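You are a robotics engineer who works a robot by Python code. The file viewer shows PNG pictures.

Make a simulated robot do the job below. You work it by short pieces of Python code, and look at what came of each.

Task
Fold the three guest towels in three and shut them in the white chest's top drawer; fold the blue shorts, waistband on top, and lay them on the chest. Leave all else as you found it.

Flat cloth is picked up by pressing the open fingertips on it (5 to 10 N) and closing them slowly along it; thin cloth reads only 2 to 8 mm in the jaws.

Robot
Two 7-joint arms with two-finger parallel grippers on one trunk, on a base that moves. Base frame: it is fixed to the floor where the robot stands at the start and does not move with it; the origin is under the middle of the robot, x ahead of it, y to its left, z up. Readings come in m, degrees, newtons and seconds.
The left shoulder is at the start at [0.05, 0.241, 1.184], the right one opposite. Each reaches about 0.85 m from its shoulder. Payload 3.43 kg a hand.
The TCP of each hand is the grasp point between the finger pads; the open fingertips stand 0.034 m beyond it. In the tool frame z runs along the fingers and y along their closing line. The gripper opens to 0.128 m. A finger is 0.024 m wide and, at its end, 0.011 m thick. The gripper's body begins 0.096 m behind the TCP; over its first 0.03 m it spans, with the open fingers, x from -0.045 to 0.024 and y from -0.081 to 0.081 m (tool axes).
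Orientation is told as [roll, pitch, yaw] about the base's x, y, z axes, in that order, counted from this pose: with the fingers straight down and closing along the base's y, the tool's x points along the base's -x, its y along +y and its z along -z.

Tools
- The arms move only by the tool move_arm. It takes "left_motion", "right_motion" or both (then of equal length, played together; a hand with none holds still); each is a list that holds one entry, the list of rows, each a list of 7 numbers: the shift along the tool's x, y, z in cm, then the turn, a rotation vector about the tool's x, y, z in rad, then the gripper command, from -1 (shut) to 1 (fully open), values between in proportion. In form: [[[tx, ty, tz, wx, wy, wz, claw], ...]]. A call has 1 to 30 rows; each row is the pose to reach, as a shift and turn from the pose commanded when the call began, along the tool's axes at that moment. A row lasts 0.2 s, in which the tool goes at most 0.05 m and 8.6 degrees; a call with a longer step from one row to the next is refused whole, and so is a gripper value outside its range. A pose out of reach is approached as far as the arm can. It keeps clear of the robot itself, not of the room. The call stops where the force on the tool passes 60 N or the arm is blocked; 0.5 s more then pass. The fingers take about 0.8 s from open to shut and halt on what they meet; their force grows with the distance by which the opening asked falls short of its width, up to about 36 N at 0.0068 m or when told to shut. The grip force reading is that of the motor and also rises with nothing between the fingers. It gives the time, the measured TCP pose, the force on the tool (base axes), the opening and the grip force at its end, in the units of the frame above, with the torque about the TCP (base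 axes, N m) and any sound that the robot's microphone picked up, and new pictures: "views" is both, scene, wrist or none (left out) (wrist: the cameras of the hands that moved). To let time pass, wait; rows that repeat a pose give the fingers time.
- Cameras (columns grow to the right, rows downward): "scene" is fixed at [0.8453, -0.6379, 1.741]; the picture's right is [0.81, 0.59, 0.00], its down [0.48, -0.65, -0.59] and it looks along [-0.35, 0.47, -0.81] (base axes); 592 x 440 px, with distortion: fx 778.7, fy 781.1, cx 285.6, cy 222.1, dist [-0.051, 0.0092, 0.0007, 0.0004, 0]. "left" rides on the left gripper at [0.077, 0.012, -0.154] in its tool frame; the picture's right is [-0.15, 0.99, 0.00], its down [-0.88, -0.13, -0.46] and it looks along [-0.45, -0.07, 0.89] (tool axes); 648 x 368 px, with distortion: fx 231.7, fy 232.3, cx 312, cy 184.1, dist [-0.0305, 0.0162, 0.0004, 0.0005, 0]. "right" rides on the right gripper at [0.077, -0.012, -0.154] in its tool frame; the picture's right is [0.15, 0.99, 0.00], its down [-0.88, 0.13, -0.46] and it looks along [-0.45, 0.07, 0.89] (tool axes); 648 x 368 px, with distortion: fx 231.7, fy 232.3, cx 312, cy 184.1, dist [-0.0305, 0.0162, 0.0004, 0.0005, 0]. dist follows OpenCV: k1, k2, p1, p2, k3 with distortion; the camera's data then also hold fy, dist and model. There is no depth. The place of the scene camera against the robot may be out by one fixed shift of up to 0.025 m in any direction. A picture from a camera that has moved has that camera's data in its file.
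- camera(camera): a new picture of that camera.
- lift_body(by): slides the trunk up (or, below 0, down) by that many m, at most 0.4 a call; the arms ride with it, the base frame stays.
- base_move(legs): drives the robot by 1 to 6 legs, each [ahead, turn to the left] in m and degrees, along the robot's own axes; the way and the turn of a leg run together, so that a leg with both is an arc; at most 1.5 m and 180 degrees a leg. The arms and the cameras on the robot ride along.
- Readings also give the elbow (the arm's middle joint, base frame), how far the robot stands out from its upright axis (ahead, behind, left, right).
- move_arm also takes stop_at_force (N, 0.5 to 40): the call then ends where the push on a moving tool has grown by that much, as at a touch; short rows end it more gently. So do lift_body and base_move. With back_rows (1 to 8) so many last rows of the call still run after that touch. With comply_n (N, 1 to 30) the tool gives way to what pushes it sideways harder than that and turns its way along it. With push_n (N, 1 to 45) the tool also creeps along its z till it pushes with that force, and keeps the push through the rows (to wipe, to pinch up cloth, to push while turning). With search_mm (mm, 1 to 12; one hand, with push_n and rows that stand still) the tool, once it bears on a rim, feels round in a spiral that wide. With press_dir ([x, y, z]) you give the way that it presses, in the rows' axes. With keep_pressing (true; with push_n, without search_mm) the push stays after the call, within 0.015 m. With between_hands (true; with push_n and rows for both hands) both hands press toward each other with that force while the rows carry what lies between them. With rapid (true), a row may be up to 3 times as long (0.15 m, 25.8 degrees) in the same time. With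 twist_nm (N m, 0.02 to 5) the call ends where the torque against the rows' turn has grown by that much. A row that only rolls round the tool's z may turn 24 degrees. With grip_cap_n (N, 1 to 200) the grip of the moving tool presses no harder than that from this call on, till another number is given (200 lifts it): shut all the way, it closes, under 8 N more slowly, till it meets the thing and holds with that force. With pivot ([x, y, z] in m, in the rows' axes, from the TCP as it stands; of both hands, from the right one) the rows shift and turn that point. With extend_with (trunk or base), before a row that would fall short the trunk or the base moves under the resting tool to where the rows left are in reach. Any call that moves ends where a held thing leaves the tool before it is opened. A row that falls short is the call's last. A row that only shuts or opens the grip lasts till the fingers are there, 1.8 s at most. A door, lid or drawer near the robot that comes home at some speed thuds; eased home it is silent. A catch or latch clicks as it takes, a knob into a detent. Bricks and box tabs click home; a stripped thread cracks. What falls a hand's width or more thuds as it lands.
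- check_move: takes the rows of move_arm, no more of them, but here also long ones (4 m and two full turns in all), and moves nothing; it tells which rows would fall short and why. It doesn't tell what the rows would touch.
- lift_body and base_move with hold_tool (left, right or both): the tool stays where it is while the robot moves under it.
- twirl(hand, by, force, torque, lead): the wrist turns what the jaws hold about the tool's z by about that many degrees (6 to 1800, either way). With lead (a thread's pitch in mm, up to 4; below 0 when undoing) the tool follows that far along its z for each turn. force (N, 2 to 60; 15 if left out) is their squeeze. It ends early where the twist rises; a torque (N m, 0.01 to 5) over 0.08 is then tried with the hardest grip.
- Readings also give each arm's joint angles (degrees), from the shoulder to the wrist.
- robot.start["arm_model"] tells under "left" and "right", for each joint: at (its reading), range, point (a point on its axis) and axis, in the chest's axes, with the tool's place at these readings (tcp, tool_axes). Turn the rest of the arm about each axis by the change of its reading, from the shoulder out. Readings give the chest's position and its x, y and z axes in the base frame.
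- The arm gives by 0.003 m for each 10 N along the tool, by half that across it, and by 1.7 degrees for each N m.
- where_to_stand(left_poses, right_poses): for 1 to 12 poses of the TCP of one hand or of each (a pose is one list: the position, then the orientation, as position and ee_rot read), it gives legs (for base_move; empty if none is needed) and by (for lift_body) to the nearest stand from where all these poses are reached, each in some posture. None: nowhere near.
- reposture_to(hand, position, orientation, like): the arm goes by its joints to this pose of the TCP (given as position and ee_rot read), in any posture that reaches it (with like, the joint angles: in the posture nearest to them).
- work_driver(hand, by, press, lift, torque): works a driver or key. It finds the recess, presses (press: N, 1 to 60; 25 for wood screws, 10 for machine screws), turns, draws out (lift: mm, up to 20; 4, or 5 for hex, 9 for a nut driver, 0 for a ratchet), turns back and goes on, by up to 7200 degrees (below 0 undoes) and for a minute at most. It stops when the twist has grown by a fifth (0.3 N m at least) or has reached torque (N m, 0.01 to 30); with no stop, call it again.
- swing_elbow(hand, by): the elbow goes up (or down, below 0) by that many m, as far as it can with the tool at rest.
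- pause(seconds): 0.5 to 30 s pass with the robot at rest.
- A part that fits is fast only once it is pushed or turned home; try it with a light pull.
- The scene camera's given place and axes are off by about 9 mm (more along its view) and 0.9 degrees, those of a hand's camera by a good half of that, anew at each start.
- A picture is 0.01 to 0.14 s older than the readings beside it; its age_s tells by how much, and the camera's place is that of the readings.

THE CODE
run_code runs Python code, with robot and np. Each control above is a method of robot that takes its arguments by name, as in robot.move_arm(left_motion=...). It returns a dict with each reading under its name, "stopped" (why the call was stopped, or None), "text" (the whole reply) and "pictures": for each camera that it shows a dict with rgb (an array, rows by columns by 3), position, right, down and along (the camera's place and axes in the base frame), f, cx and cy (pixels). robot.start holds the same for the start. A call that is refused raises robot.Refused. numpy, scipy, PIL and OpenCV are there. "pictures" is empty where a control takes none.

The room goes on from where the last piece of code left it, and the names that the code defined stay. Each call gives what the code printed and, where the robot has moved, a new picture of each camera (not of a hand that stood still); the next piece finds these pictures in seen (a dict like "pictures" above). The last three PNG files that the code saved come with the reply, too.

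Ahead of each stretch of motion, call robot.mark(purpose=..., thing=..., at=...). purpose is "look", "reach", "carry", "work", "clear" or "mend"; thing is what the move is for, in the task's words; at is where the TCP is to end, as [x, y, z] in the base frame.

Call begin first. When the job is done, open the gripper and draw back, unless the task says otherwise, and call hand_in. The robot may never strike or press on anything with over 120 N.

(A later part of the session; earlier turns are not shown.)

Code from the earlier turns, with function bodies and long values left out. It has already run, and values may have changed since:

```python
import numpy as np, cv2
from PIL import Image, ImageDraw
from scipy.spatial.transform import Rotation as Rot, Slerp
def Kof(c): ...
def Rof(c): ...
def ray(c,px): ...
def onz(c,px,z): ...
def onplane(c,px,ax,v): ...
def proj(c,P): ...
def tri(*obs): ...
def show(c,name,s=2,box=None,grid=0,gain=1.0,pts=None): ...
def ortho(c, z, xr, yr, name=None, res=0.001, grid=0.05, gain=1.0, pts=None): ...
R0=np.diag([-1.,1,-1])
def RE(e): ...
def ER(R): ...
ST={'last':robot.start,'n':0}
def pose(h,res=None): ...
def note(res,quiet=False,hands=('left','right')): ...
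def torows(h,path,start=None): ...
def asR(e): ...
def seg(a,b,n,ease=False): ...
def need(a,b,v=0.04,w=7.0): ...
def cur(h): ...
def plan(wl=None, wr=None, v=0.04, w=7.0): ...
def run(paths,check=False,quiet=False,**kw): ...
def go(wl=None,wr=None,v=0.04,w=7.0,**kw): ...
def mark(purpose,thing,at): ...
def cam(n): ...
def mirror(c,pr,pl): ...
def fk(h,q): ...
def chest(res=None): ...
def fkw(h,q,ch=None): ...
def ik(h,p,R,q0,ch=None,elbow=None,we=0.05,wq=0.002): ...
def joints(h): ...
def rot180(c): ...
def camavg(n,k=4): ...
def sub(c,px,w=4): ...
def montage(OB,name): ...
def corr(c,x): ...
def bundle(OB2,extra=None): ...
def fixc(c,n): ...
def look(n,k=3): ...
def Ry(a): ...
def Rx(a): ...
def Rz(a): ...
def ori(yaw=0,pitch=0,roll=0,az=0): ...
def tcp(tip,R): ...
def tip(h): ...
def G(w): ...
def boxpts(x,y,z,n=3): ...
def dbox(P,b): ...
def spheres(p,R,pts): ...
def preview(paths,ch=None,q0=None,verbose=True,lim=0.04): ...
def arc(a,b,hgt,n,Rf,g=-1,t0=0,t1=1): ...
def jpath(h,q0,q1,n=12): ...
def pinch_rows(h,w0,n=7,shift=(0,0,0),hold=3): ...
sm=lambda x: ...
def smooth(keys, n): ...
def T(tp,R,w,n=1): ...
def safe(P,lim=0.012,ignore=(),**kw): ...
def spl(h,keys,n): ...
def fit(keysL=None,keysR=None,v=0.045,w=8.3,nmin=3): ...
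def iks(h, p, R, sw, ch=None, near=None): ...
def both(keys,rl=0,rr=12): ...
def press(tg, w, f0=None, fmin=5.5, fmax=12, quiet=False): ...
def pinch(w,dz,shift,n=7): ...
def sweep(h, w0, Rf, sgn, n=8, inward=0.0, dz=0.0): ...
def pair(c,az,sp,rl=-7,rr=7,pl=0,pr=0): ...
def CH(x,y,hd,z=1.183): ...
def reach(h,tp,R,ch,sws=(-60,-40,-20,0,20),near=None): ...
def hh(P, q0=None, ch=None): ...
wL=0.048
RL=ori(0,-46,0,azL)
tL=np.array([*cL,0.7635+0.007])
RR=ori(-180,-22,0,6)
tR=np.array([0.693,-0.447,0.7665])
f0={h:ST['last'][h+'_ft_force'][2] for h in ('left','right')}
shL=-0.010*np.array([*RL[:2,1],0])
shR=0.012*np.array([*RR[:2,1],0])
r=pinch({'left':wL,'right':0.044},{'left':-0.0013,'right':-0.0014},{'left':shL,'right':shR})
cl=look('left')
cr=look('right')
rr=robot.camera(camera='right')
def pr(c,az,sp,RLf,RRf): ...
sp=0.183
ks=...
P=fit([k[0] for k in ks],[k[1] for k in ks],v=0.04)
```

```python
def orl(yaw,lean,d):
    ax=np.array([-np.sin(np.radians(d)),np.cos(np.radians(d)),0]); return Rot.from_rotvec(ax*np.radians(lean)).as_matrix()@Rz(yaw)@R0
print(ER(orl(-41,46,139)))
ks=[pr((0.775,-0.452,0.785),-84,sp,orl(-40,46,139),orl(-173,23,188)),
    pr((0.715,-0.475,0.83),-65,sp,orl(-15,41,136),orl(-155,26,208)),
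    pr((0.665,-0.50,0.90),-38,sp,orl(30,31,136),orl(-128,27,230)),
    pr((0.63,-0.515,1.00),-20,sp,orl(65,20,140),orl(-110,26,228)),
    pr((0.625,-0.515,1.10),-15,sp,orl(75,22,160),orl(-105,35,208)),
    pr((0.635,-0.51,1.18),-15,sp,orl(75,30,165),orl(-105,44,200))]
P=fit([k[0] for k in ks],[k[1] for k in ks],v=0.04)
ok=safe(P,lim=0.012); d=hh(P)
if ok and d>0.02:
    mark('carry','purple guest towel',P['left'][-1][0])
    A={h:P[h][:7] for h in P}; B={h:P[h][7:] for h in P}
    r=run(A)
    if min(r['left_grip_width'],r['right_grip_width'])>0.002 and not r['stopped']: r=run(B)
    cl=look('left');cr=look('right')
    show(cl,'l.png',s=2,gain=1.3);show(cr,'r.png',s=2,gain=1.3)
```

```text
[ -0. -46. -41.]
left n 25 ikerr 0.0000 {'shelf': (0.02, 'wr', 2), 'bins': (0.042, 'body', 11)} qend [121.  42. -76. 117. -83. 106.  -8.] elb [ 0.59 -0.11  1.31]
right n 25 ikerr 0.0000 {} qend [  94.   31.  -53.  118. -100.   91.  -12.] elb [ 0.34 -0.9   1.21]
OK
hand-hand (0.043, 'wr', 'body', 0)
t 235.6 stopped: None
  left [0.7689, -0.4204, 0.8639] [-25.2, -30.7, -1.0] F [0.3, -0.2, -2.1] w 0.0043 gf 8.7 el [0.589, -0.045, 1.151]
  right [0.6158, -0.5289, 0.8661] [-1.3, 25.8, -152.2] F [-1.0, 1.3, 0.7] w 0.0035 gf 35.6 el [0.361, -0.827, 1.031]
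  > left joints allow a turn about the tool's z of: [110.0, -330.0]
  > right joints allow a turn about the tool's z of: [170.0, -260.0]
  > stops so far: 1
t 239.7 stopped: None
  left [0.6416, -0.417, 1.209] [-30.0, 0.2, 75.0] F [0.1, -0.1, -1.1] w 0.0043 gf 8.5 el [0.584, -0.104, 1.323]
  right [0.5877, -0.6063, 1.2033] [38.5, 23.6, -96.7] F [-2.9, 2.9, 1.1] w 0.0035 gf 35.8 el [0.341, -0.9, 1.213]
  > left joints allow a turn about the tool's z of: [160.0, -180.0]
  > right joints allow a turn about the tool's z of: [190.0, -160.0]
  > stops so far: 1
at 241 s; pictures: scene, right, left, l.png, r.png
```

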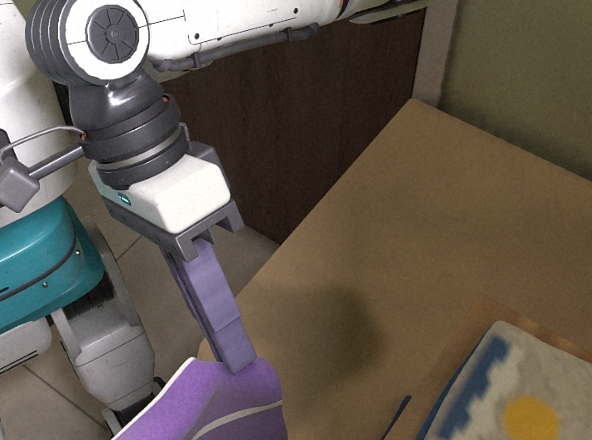

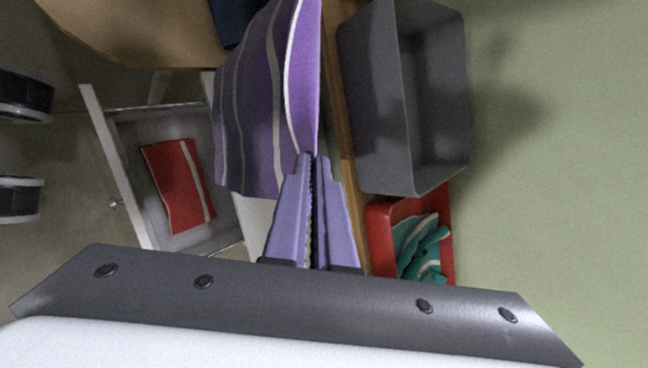

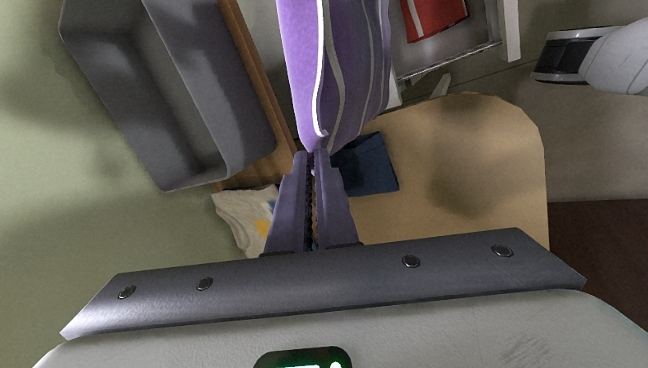

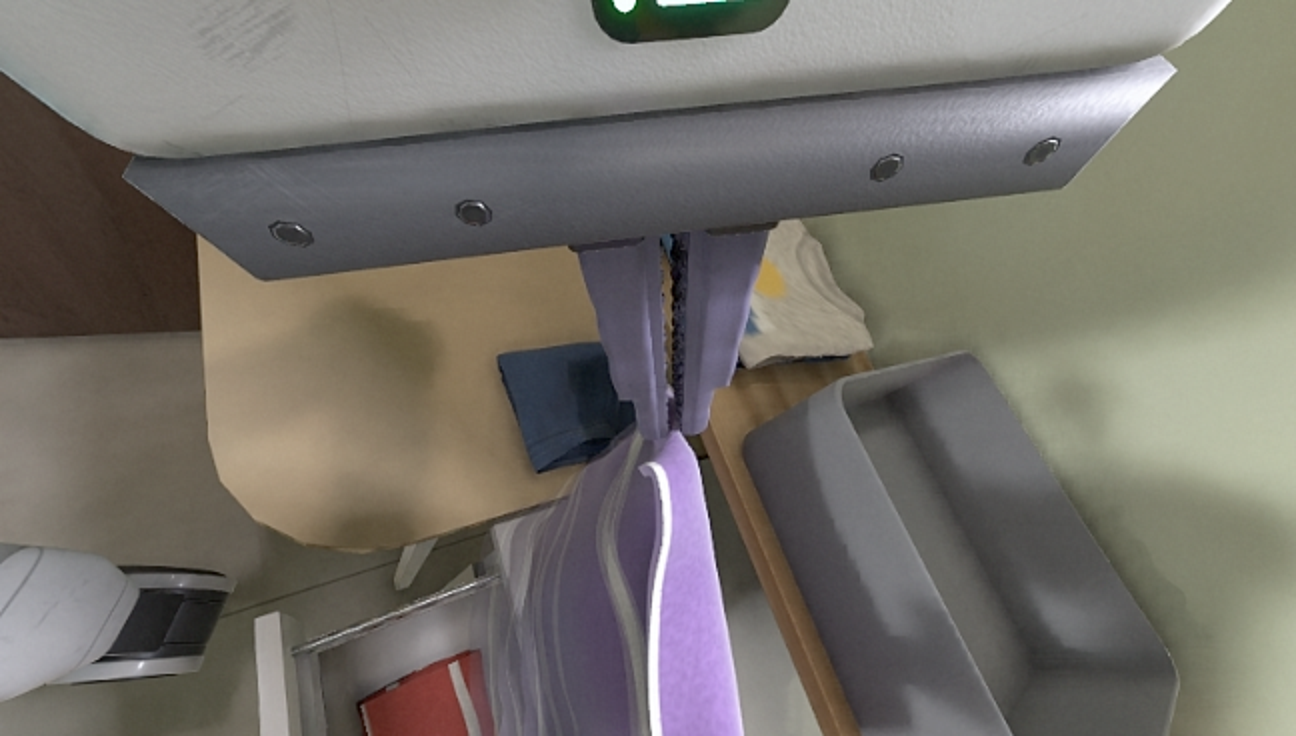

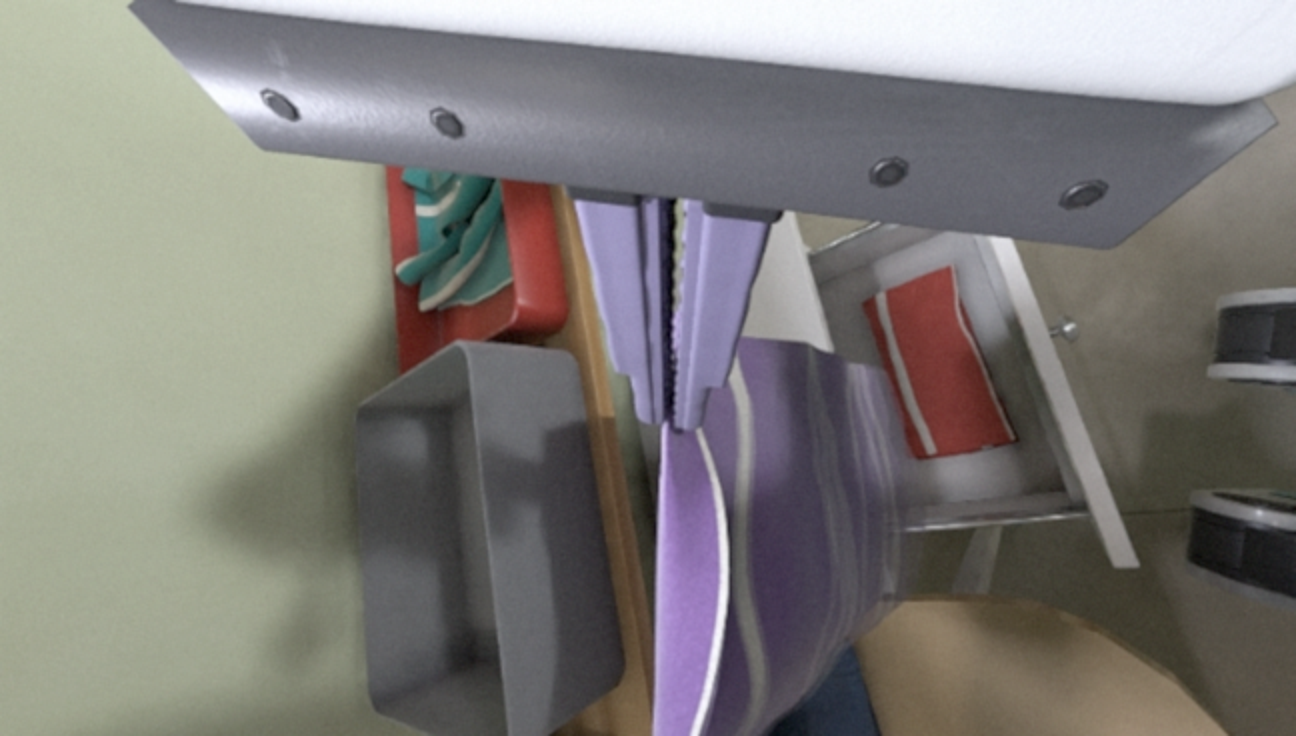

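```python
TEAL2=cr; PURP_L=cl
def xf(p,R,d,c=None):
    c=np.array([0.1915,-0.4213,0]) if c is None else c
    return c+Rz(d)@(np.array(p)-c),Rz(d)@R
d=36
mark('carry','purple guest towel',xf(*pose('left'),d)[0])
r=note(robot.base_move(legs=[[0,d]])); print(r['text'][:600])
print(tip('left'),tip('right'),chest()[0])
cl=look('left',1);cr=look('right',1)
show(cl,'l.png',s=2,gain=1.2);show(cr,'r.png',s=2,gain=1.2)
```

```text
t 243.3 stopped: None
  left [0.5541, -0.1506, 1.2088] [-30.0, 0.1, 111.7] F [-0.1, -0.5, -1.8] w 0.0043 gf 7.8 el [0.323, 0.066, 1.324]
  right [0.6222, -0.3354, 1.2034] [38.6, 23.6, -60.5] F [-3.2, 1.4, 1.0] w 0.0035 gf 35.6 el [0.597, -0.718, 1.213]
  > stops so far: 1
time: 243.3
left_position: [0.5541, -0.1506, 1.2088]
left_ee_rot: [-30.0, 0.1, 111.7]
left_ft_force: [-0.1, -0.5, -1.8]
left_ft_torque: [0.15, -0.03, -0.04]
left_grip_width: 0.0043
left_grasp_force: 7.8
left_joint angles: [125.7, 43.2, -81.6, 117.7, -81.3, 102.7, -7.7]
left_elbow: [0.323, 0.066, 1.324]
right_position: [0.6222, -0.3354, 1.2034]
right_ee_rot: [38.6, 23.6, -60.5]
right_ft_force: [-3.2, 1.4, 1.0]
right_ft_torque: [0.0, -0.13, -0.58]
right_grip_width: 0.0035
right_grasp_force: 35.6
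right_joint angles: [94.1, 31.3, -54.1, 119.0, -99.8, 90.2, -11.5]
right_elbow: [0.597, -0.718, 1.213
[ 0.5699 -0.1444  1.1794] [ 0.6354 -0.3157  1.1791] [ 0.1921 -0.4178  1.1814]
at 244 s; pictures: scene, right, left, l.png, r.png
```

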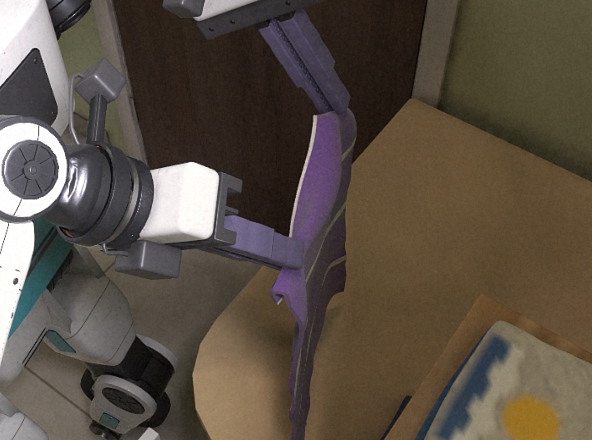

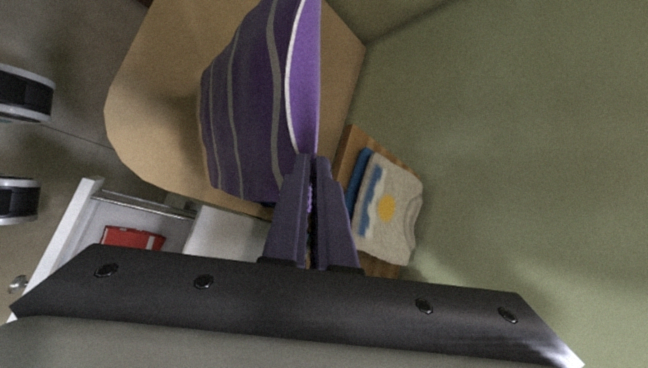

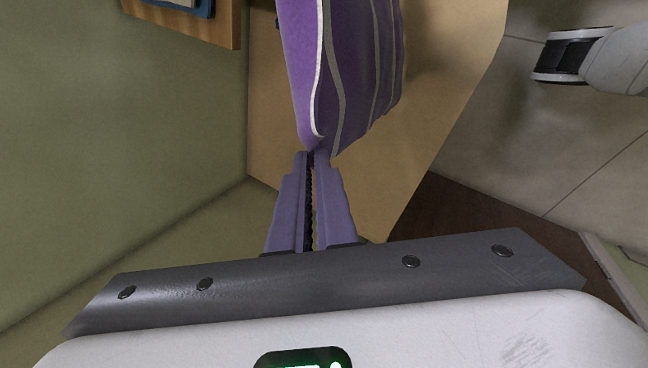

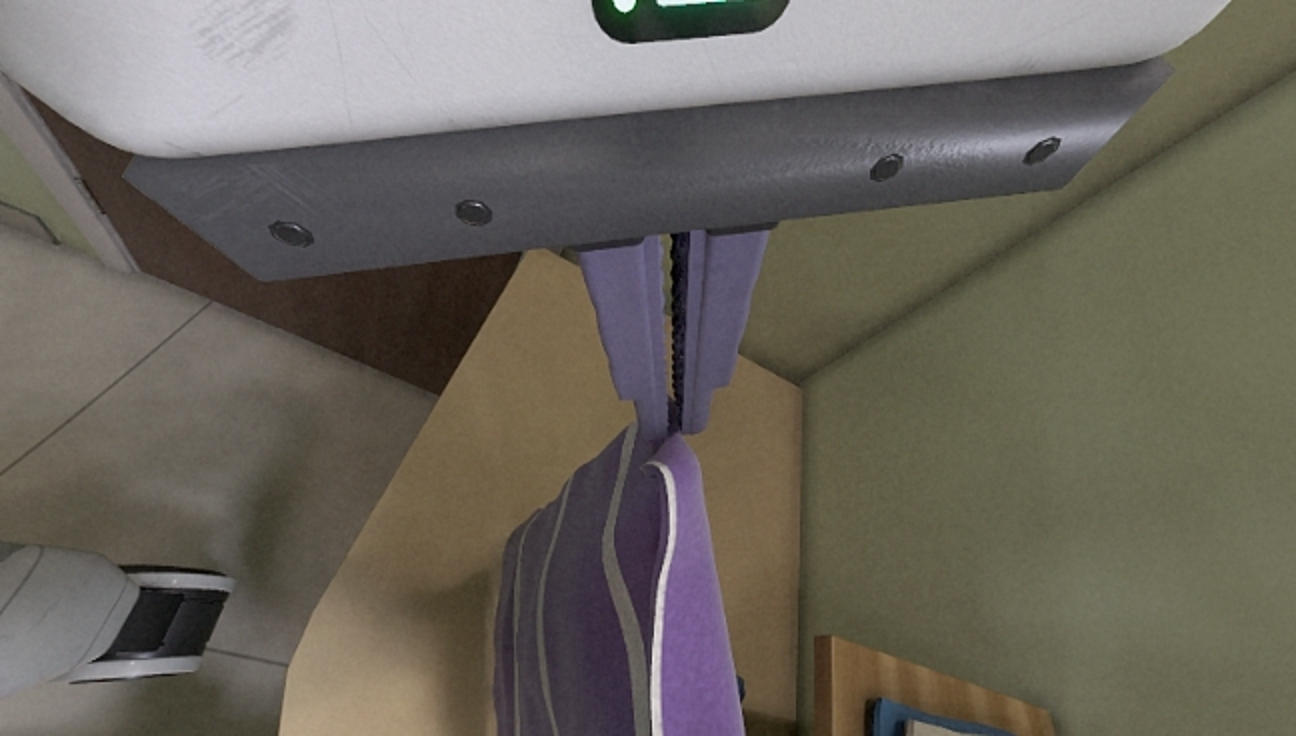

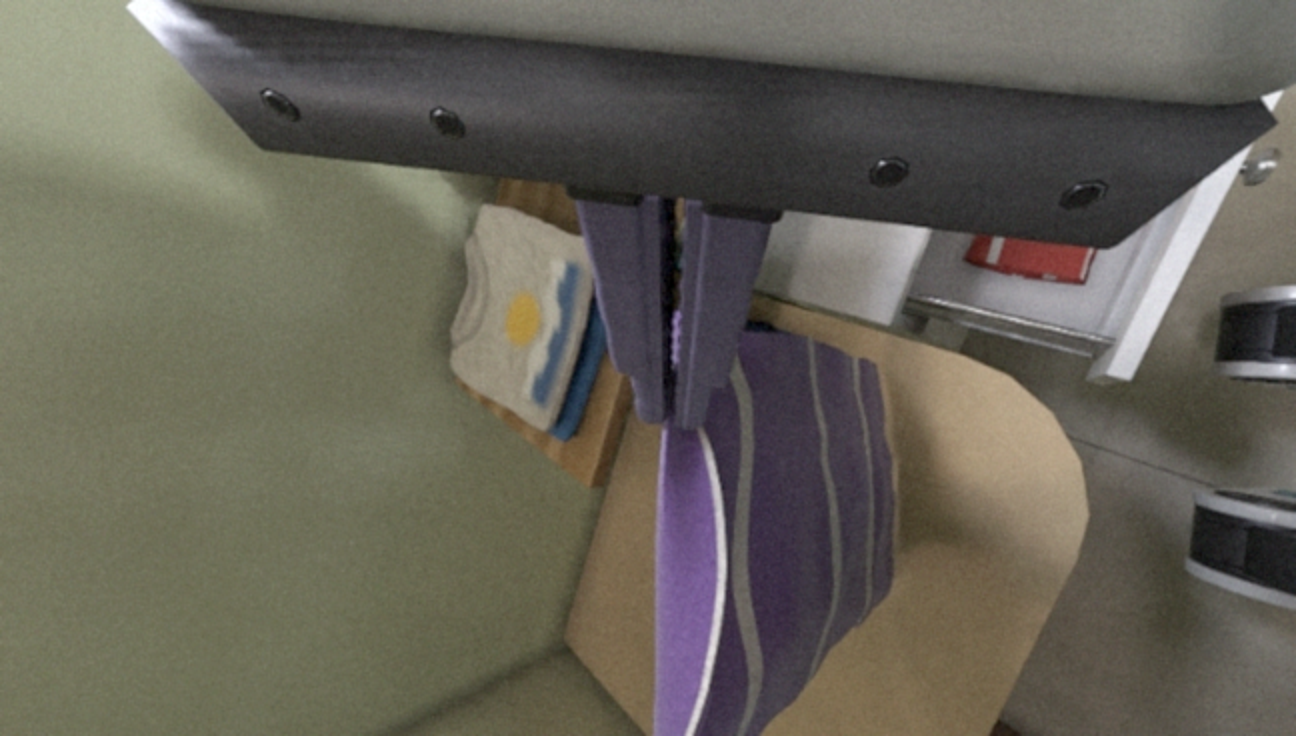

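```python
YL,YR=0.058,-0.125
kl=[((0.66,-0.02,1.178),ori(90,-30,2,8),0),((0.745,YL,1.172),ori(90,-32,4),0)]
kr=[((0.685,-0.201,1.178),ori(-90,-42,21,8),0),((0.745,YR,1.172),ori(-90,-45,24),0)]
P=fit(kl,kr,v=0.03)
ok=safe(P,lim=0.012); d=hh(P)
if ok and d>0.02:
    mark('carry','purple guest towel',P['left'][-1][0])
    r=run(P)
    import time; time.sleep(1.5)
    cs=look('scene',1); cl=look('left',1);cr=look('right',1)
    show(cs,'s.png',s=2,gain=1.2);show(cl,'l.png',s=2,gain=1.2);show(cr,'r.png',s=2,gain=1.2)
```

```text
left n 11 ikerr 0.0000 {} qend [113.  47. -85.  71. -92.  85. -80.] elb [0.33 0.08 1.27]
right n 11 ikerr 0.0000 {} qend [ 105.  -12.  -76.   66. -128.   88.    9.] elb [ 0.56 -0.49  1.26]
OK
hand-hand (0.019, 'body', 'body', 10)
at 246 s; pictures: scene
```

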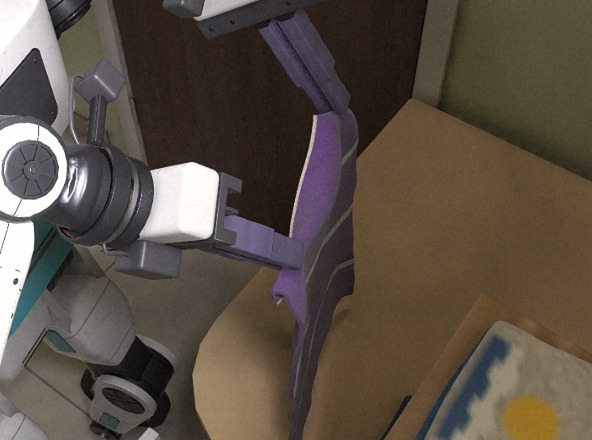

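```python
kl=[((0.66,-0.02,1.178),ori(90,-30,0,8),0),((0.745,YL,1.172),ori(90,-30,0),0)]
kr=[((0.685,-0.201,1.178),ori(-90,-42,22,8),0),((0.745,YR,1.172),ori(-90,-45,25),0)]
P=fit(kl,kr,v=0.03)
ok=safe(P,lim=0.012); d=hh(P)
if ok and d>0.02:
    mark('carry','purple guest towel',P['left'][-1][0])
    r=run(P)
    import time; time.sleep(1.5)
    cs=look('scene',1); cl=look('left',1);cr=look('right',1)
    show(cs,'s.png',s=2,gain=1.2);show(cl,'l.png',s=2,gain=1.2);show(cr,'r.png',s=2,gain=1.2)
```

```text
left n 11 ikerr 0.0000 {} qend [112.  45. -84.  66. -88.  87. -82.] elb [0.34 0.08 1.27]
right n 11 ikerr 0.0000 {} qend [ 104.  -11.  -75.   67. -128.   87.   10.] elb [ 0.56 -0.49  1.26]
OK
hand-hand (0.033, 'body', 'body', 6)
t 248.7 stopped: None
  left [0.7283, 0.0576, 1.2013] [-30.2, -0.1, 90.1] F [1.4, -0.8, -1.0] w 0.0043 gf 8.0 el [0.342, 0.08, 1.27]
  right [0.721, -0.1359, 1.1941] [44.9, 24.8, -89.9] F [-3.4, 0.5, 0.9] w 0.0031 gf 35.8 el [0.561, -0.495, 1.261]
  > left joints allow a turn about the tool's z of: [90.0, -250.0]
  > right joints allow a turn about the tool's z of: [130.0, -190.0]
  > stops so far: 1
at 251 s; pictures: scene, right, left, s.png, l.png, r.png
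```

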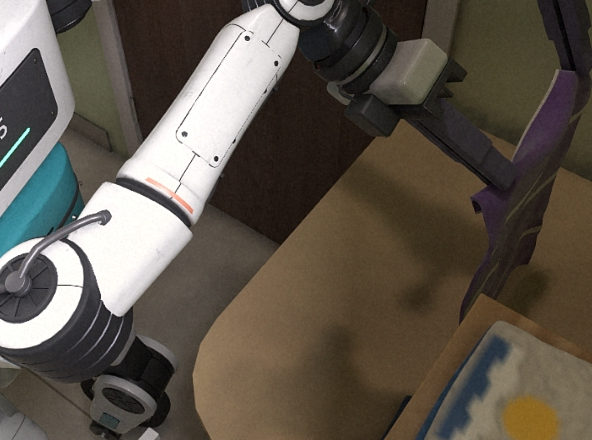

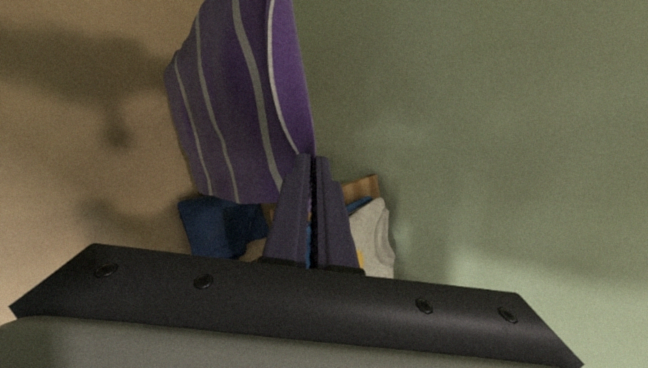

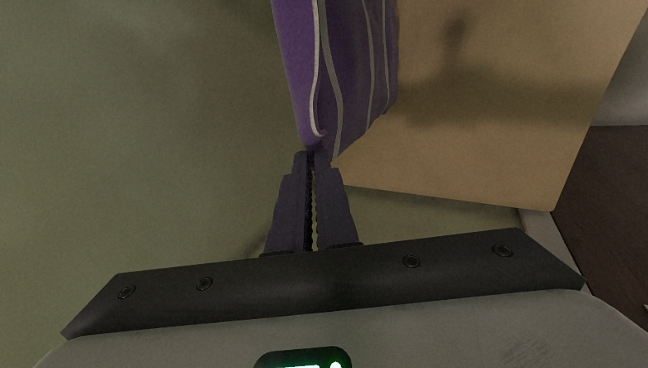

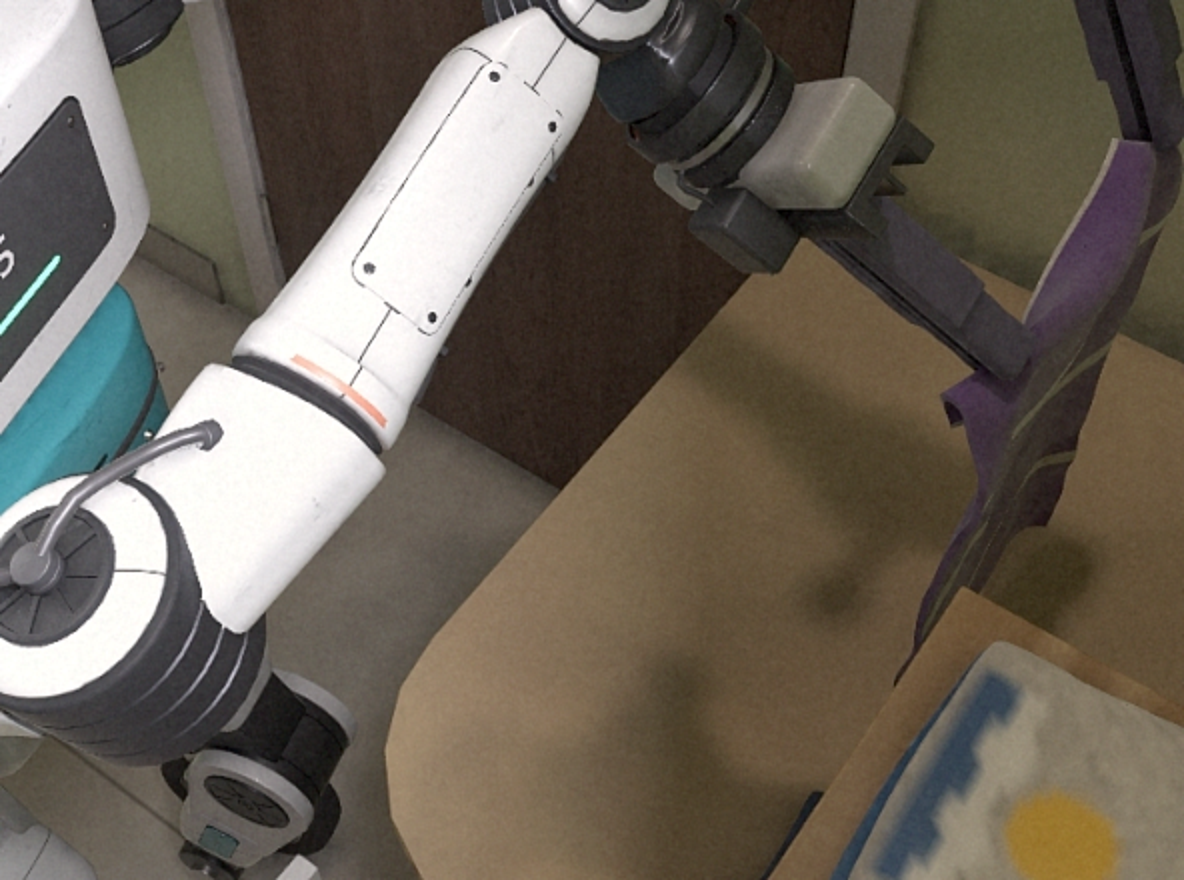

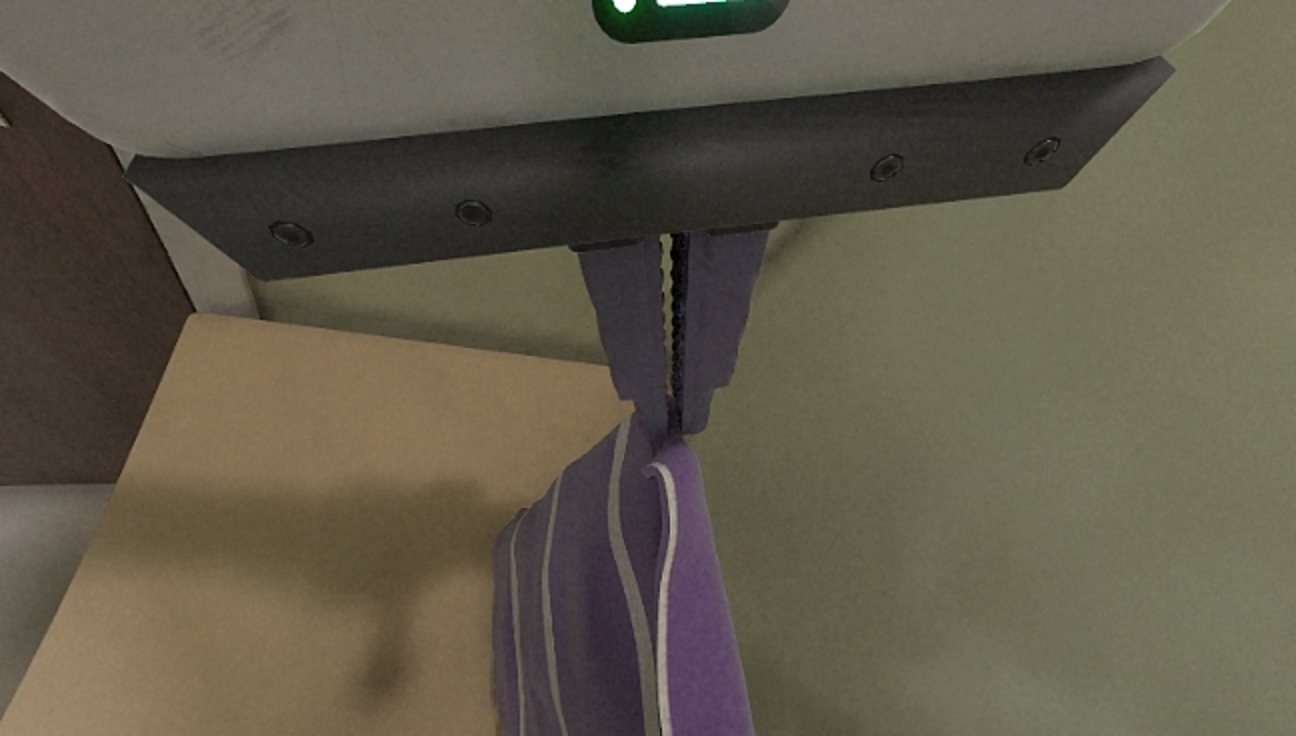

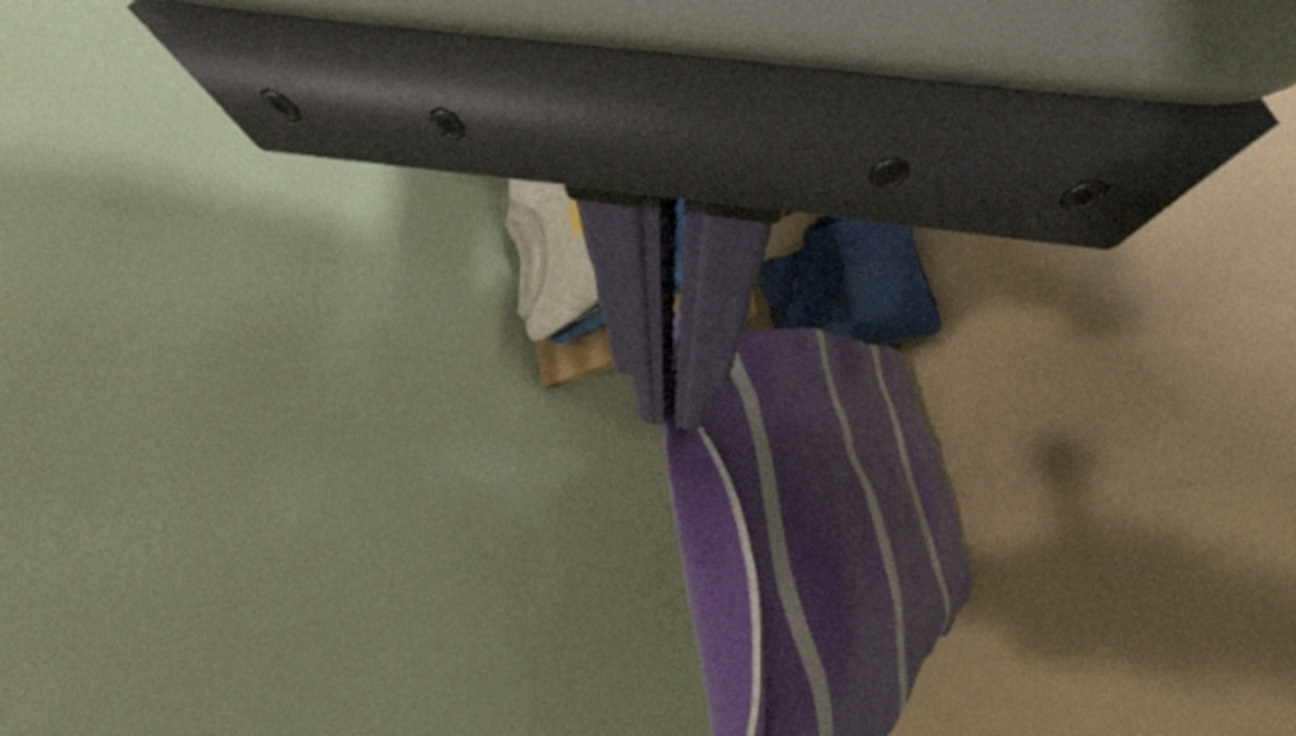

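```python
for nm,c,box in (('a.png',cs,(420,220,560,380)),('b.png',cl,(220,200,340,320)),('c.png',cr,(420,150,520,380))):
    show(c,nm,s=5,box=box,gain=1.6,grid=20)
print(tri((cs,(1047/2,525/2)),(cl,(527/2,508/2))),tri((cs,(1047/2,525/2)),(cr,(945/2,633/2))),tri((cs,(897/2,685/2)),(cr,(900/2,350/2))))
```

```text
(array([0.772 , 0.0978, 0.7883]), [0.0106, 0.0106]) (array([0.7714, 0.1062, 0.7873]), [0.015, 0.015]) (array([ 0.7408, -0.1529,  0.8927]), [0.0082, 0.0082])
at 251 s; pictures: a.png, b.png, c.png
```

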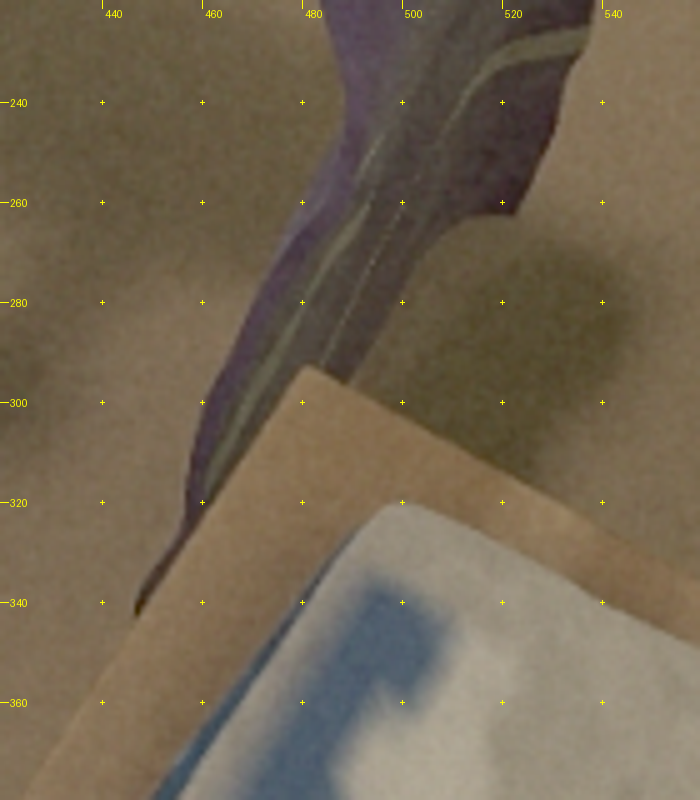

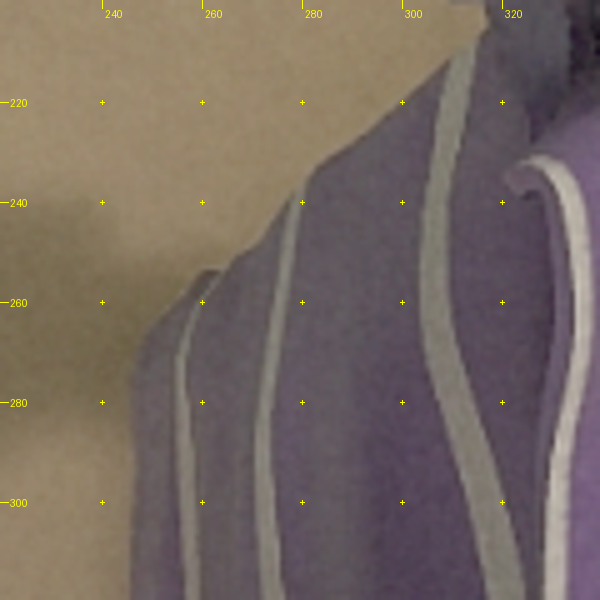

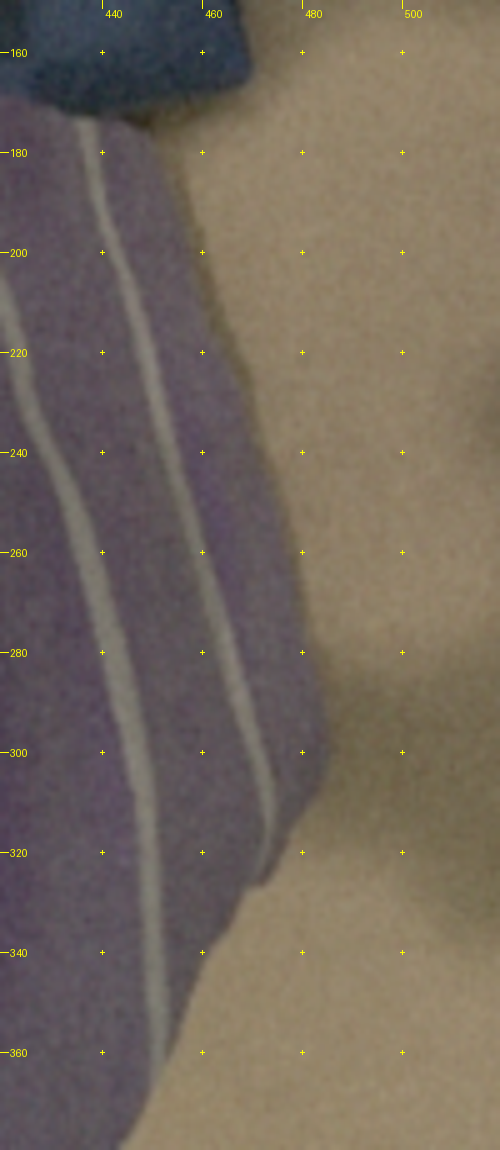

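```python
keys=[(0.708,1.147,-30,-42),(0.633,1.087,-26,-33),(0.562,1.002,-18,-22),(0.497,0.937,-8,-10),(0.469,0.89,0,0)]
kl,kr=both(keys,rl=-2,rr=25)
P=fit(kl,kr,v=0.032)
ok=safe(P,lim=0.012); d=hh(P)
if ok and d>0.02:
    mark('work','purple guest towel',P['left'][-1][0])
    r=run(P)
    cs=look('scene'); cl=look('left');cr=look('right')
    show(cl,'l.png',s=2,gain=1.2);show(cr,'r.png',s=2,gain=1.2)
    def ortho2(cams,z,xr,yr,name='o.png',res=0.0007,gain=1.3,pts=None):
        ims=[]
        for c in cams:
            ortho(c,z,xr,yr,'/tmp/_t.png',res=res,gain=gain,pts=pts); ims.append(Image.open('/tmp/_t.png').copy())
        C=Image.new('RGB',(sum(i.width for i in ims),ims[0].height)); x=0
        for i in ims: C.paste(i,(x,0)); x+=i.width
        C.save(name)
    ortho2([cl,cr,cs],0.764,(0.40,0.80),(-0.23,0.15),res=0.0008)
```

```text
left n 15 ikerr 0.0000 {} qend [ 93.  81. -97. 112. -89.  85. -73.] elb [0.18 0.14 1.18]
right n 15 ikerr 0.0000 {} qend [  71.   -6.  -83.   96. -118.   78.   23.] elb [ 0.57 -0.52  1.08]
OK
hand-hand (0.038, 'body', 'body', 0)
t 256.5 stopped: None
  left [0.4676, 0.0601, 0.925] [0.4, 2.2, 89.9] F [0.2, -0.9, -1.6] w 0.0043 gf 8.9 el [0.177, 0.139, 1.181]
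  right [0.4689, -0.1368, 0.92] [0.0, 25.2, -90.2] F [-1.9, 1.5, 2.6] w 0.0031 gf 36.4 el [0.566, -0.517, 1.083]
  > left joints allow a turn about the tool's z of: [100.0, -240.0]
  > right joints allow a turn about the tool's z of: [130.0, -200.0]
  > stops so far: 1
at 257 s; pictures: scene, right, left, r.png, _t.png, o.png
```

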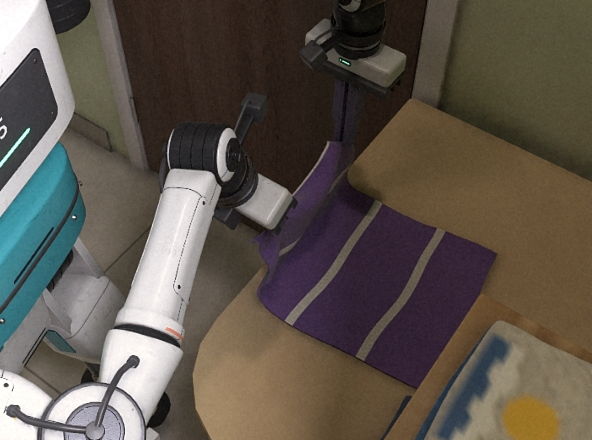

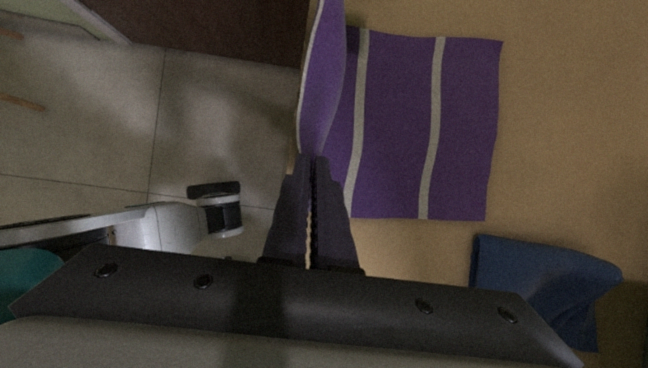

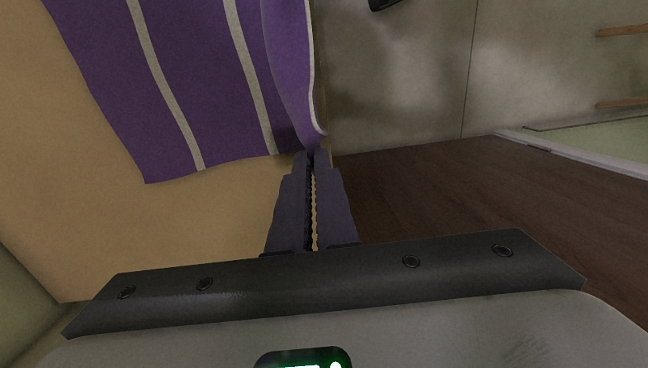

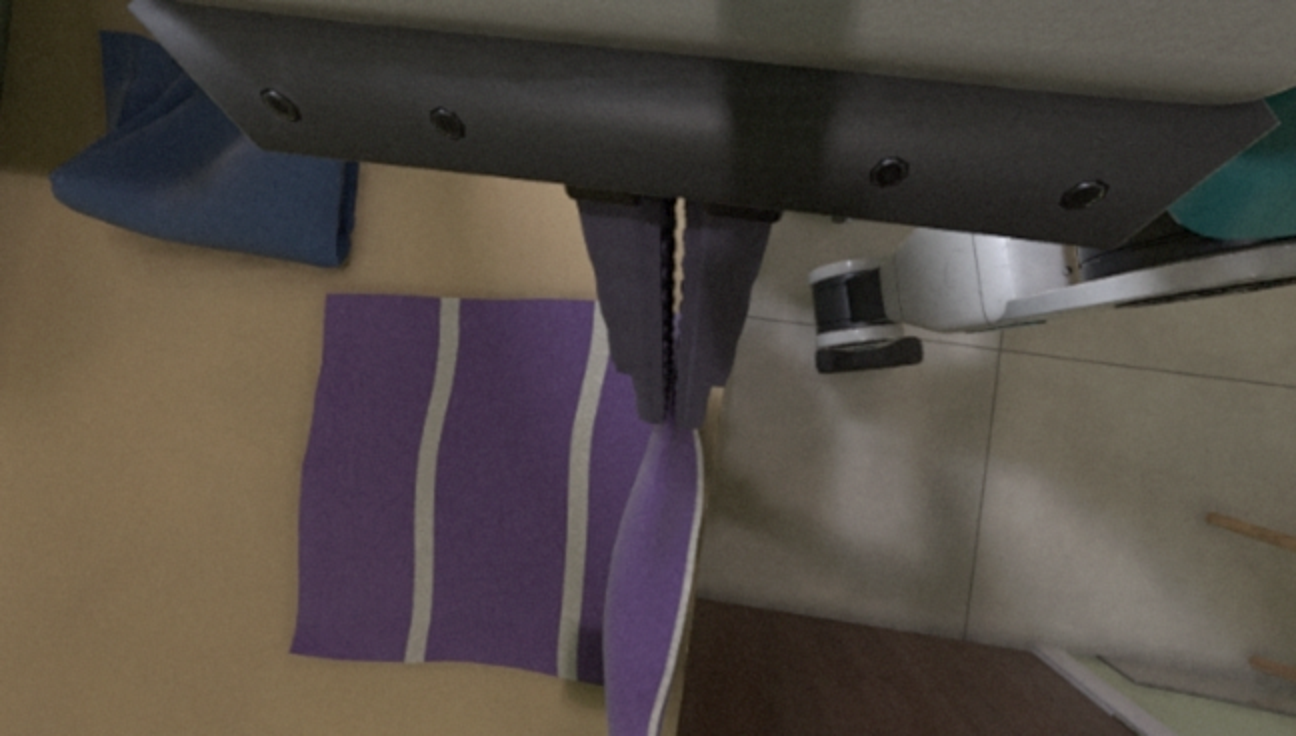

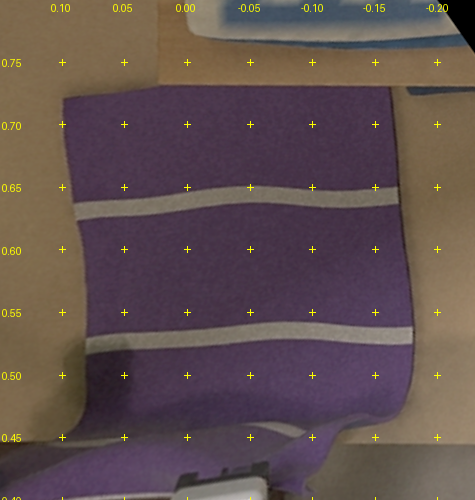

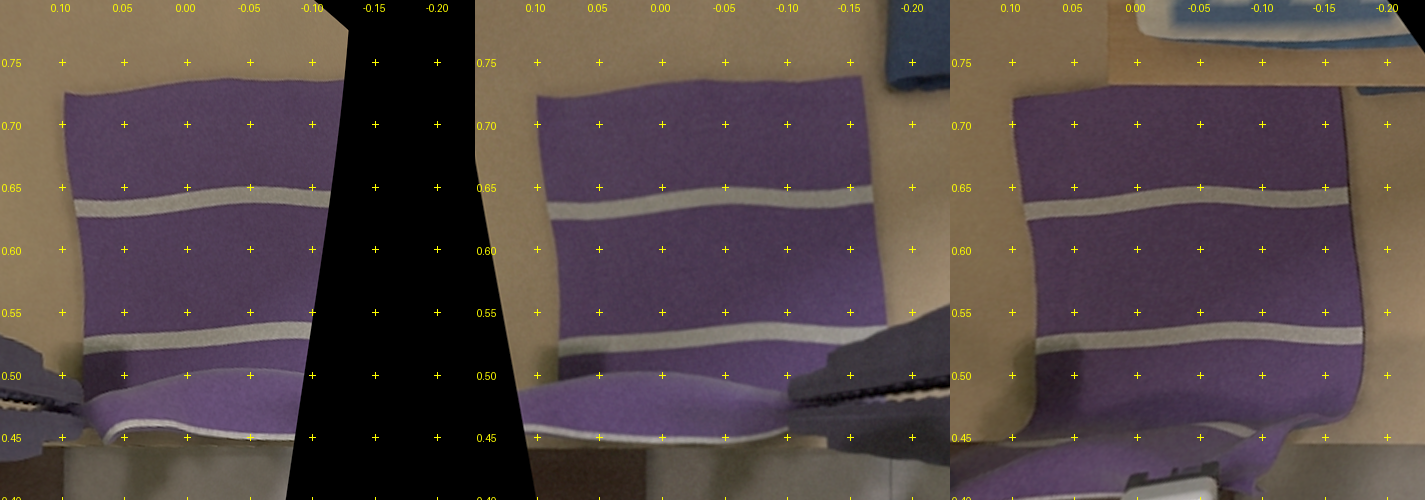

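```python
def ortho2(cams,z,xr,yr,name='o.png',res=0.0007,gain=1.3,pts=None,grid=0.05):
    import io
    ims=[]
    for c in cams:
        b=io.BytesIO(); b.name='x.png'
        ortho(c,z,xr,yr,b,res=res,gain=gain,pts=pts,grid=grid); b.seek(0); ims.append(Image.open(b).copy())
    C=Image.new('RGB',(sum(i.width for i in ims),ims[0].height)); x=0
    for i in ims: C.paste(i,(x,0)); x+=i.width
    C.save(name)
RL=ori(90,0,-2,2); RR=ori(-90,0,25,2)
kl=[((0.478,0.056,0.862),RL,0),((0.503,0.054,0.826),RL,0),((0.541,0.053,0.787),RL,0)]
kr=[((0.484,-0.127,0.862),RR,0),((0.513,-0.129,0.826),RR,0),((0.553,-0.130,0.789),RR,0)]
P=fit(kl,kr,v=0.025)
P['left']+=seg(P['left'][-1],T((0.549,0.053,0.785),RL,0.035)[:3],4); P['right']+=seg(P['right'][-1],T((0.561,-0.130,0.787),RR,0.035)[:3],4)
P['left']+=seg(P['left'][-1],T((0.60,0.056,0.783),RL,0.04)[:3],4); P['right']+=seg(P['right'][-1],T((0.612,-0.130,0.785),RR,0.04)[:3],4)
RL2=ori(90,0,5,3); RR2=ori(-90,0,33,3)
P['left']+=seg(P['left'][-1],T((0.66,0.068,0.815),RL2,0.044)[:3],3); P['right']+=seg(P['right'][-1],T((0.672,-0.133,0.815),RR2,0.044)[:3],3)
ok=safe(P,lim=0.012); d=hh(P)
if ok and d>0.02:
    mark('work','purple guest towel',P['left'][-1][0])
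    r=run(P)
    cs=look('scene'); cl=look('left');cr=look('right')
    show(cl,'l.png',s=2,gain=1.2);show(cr,'r.png',s=2,gain=1.2)
    ortho2([cl,cr,cs],0.767,(0.40,0.80),(-0.23,0.15),res=0.0008)
```

```text
left n 18 ikerr 0.0000 {} qend [ 84.  42. -99.  66. -94.  78. -76.] elb [0.37 0.07 1.15]
right n 18 ikerr 0.0000 {'shelf': (0.019, 'wr', 17)} qend [  66.    1.  -77.   62. -104.   58.  -25.] elb [ 0.57 -0.56  1.06]
OK
hand-hand (0.066, 'body', 'body', 4)
t 260.8 stopped: None
  left [0.6611, 0.0646, 0.85] [0.0, -5.0, 93.2] F [-1.1, -1.7, -0.7] w 0.0441 gf 0.0 el [0.372, 0.073, 1.155]
  right [0.673, -0.1512, 0.8445] [-0.1, 33.0, -87.0] F [-3.2, 2.1, 1.1] w 0.0425 gf 0.0 el [0.573, -0.56, 1.059]
  > left joints allow a turn about the tool's z of: [90.0, -240.0]
  > right joints allow a turn about the tool's z of: [210.0, -140.0]
  > stops so far: 1
at 261 s; pictures: scene, right, left, l.png, r.png, o.png
```

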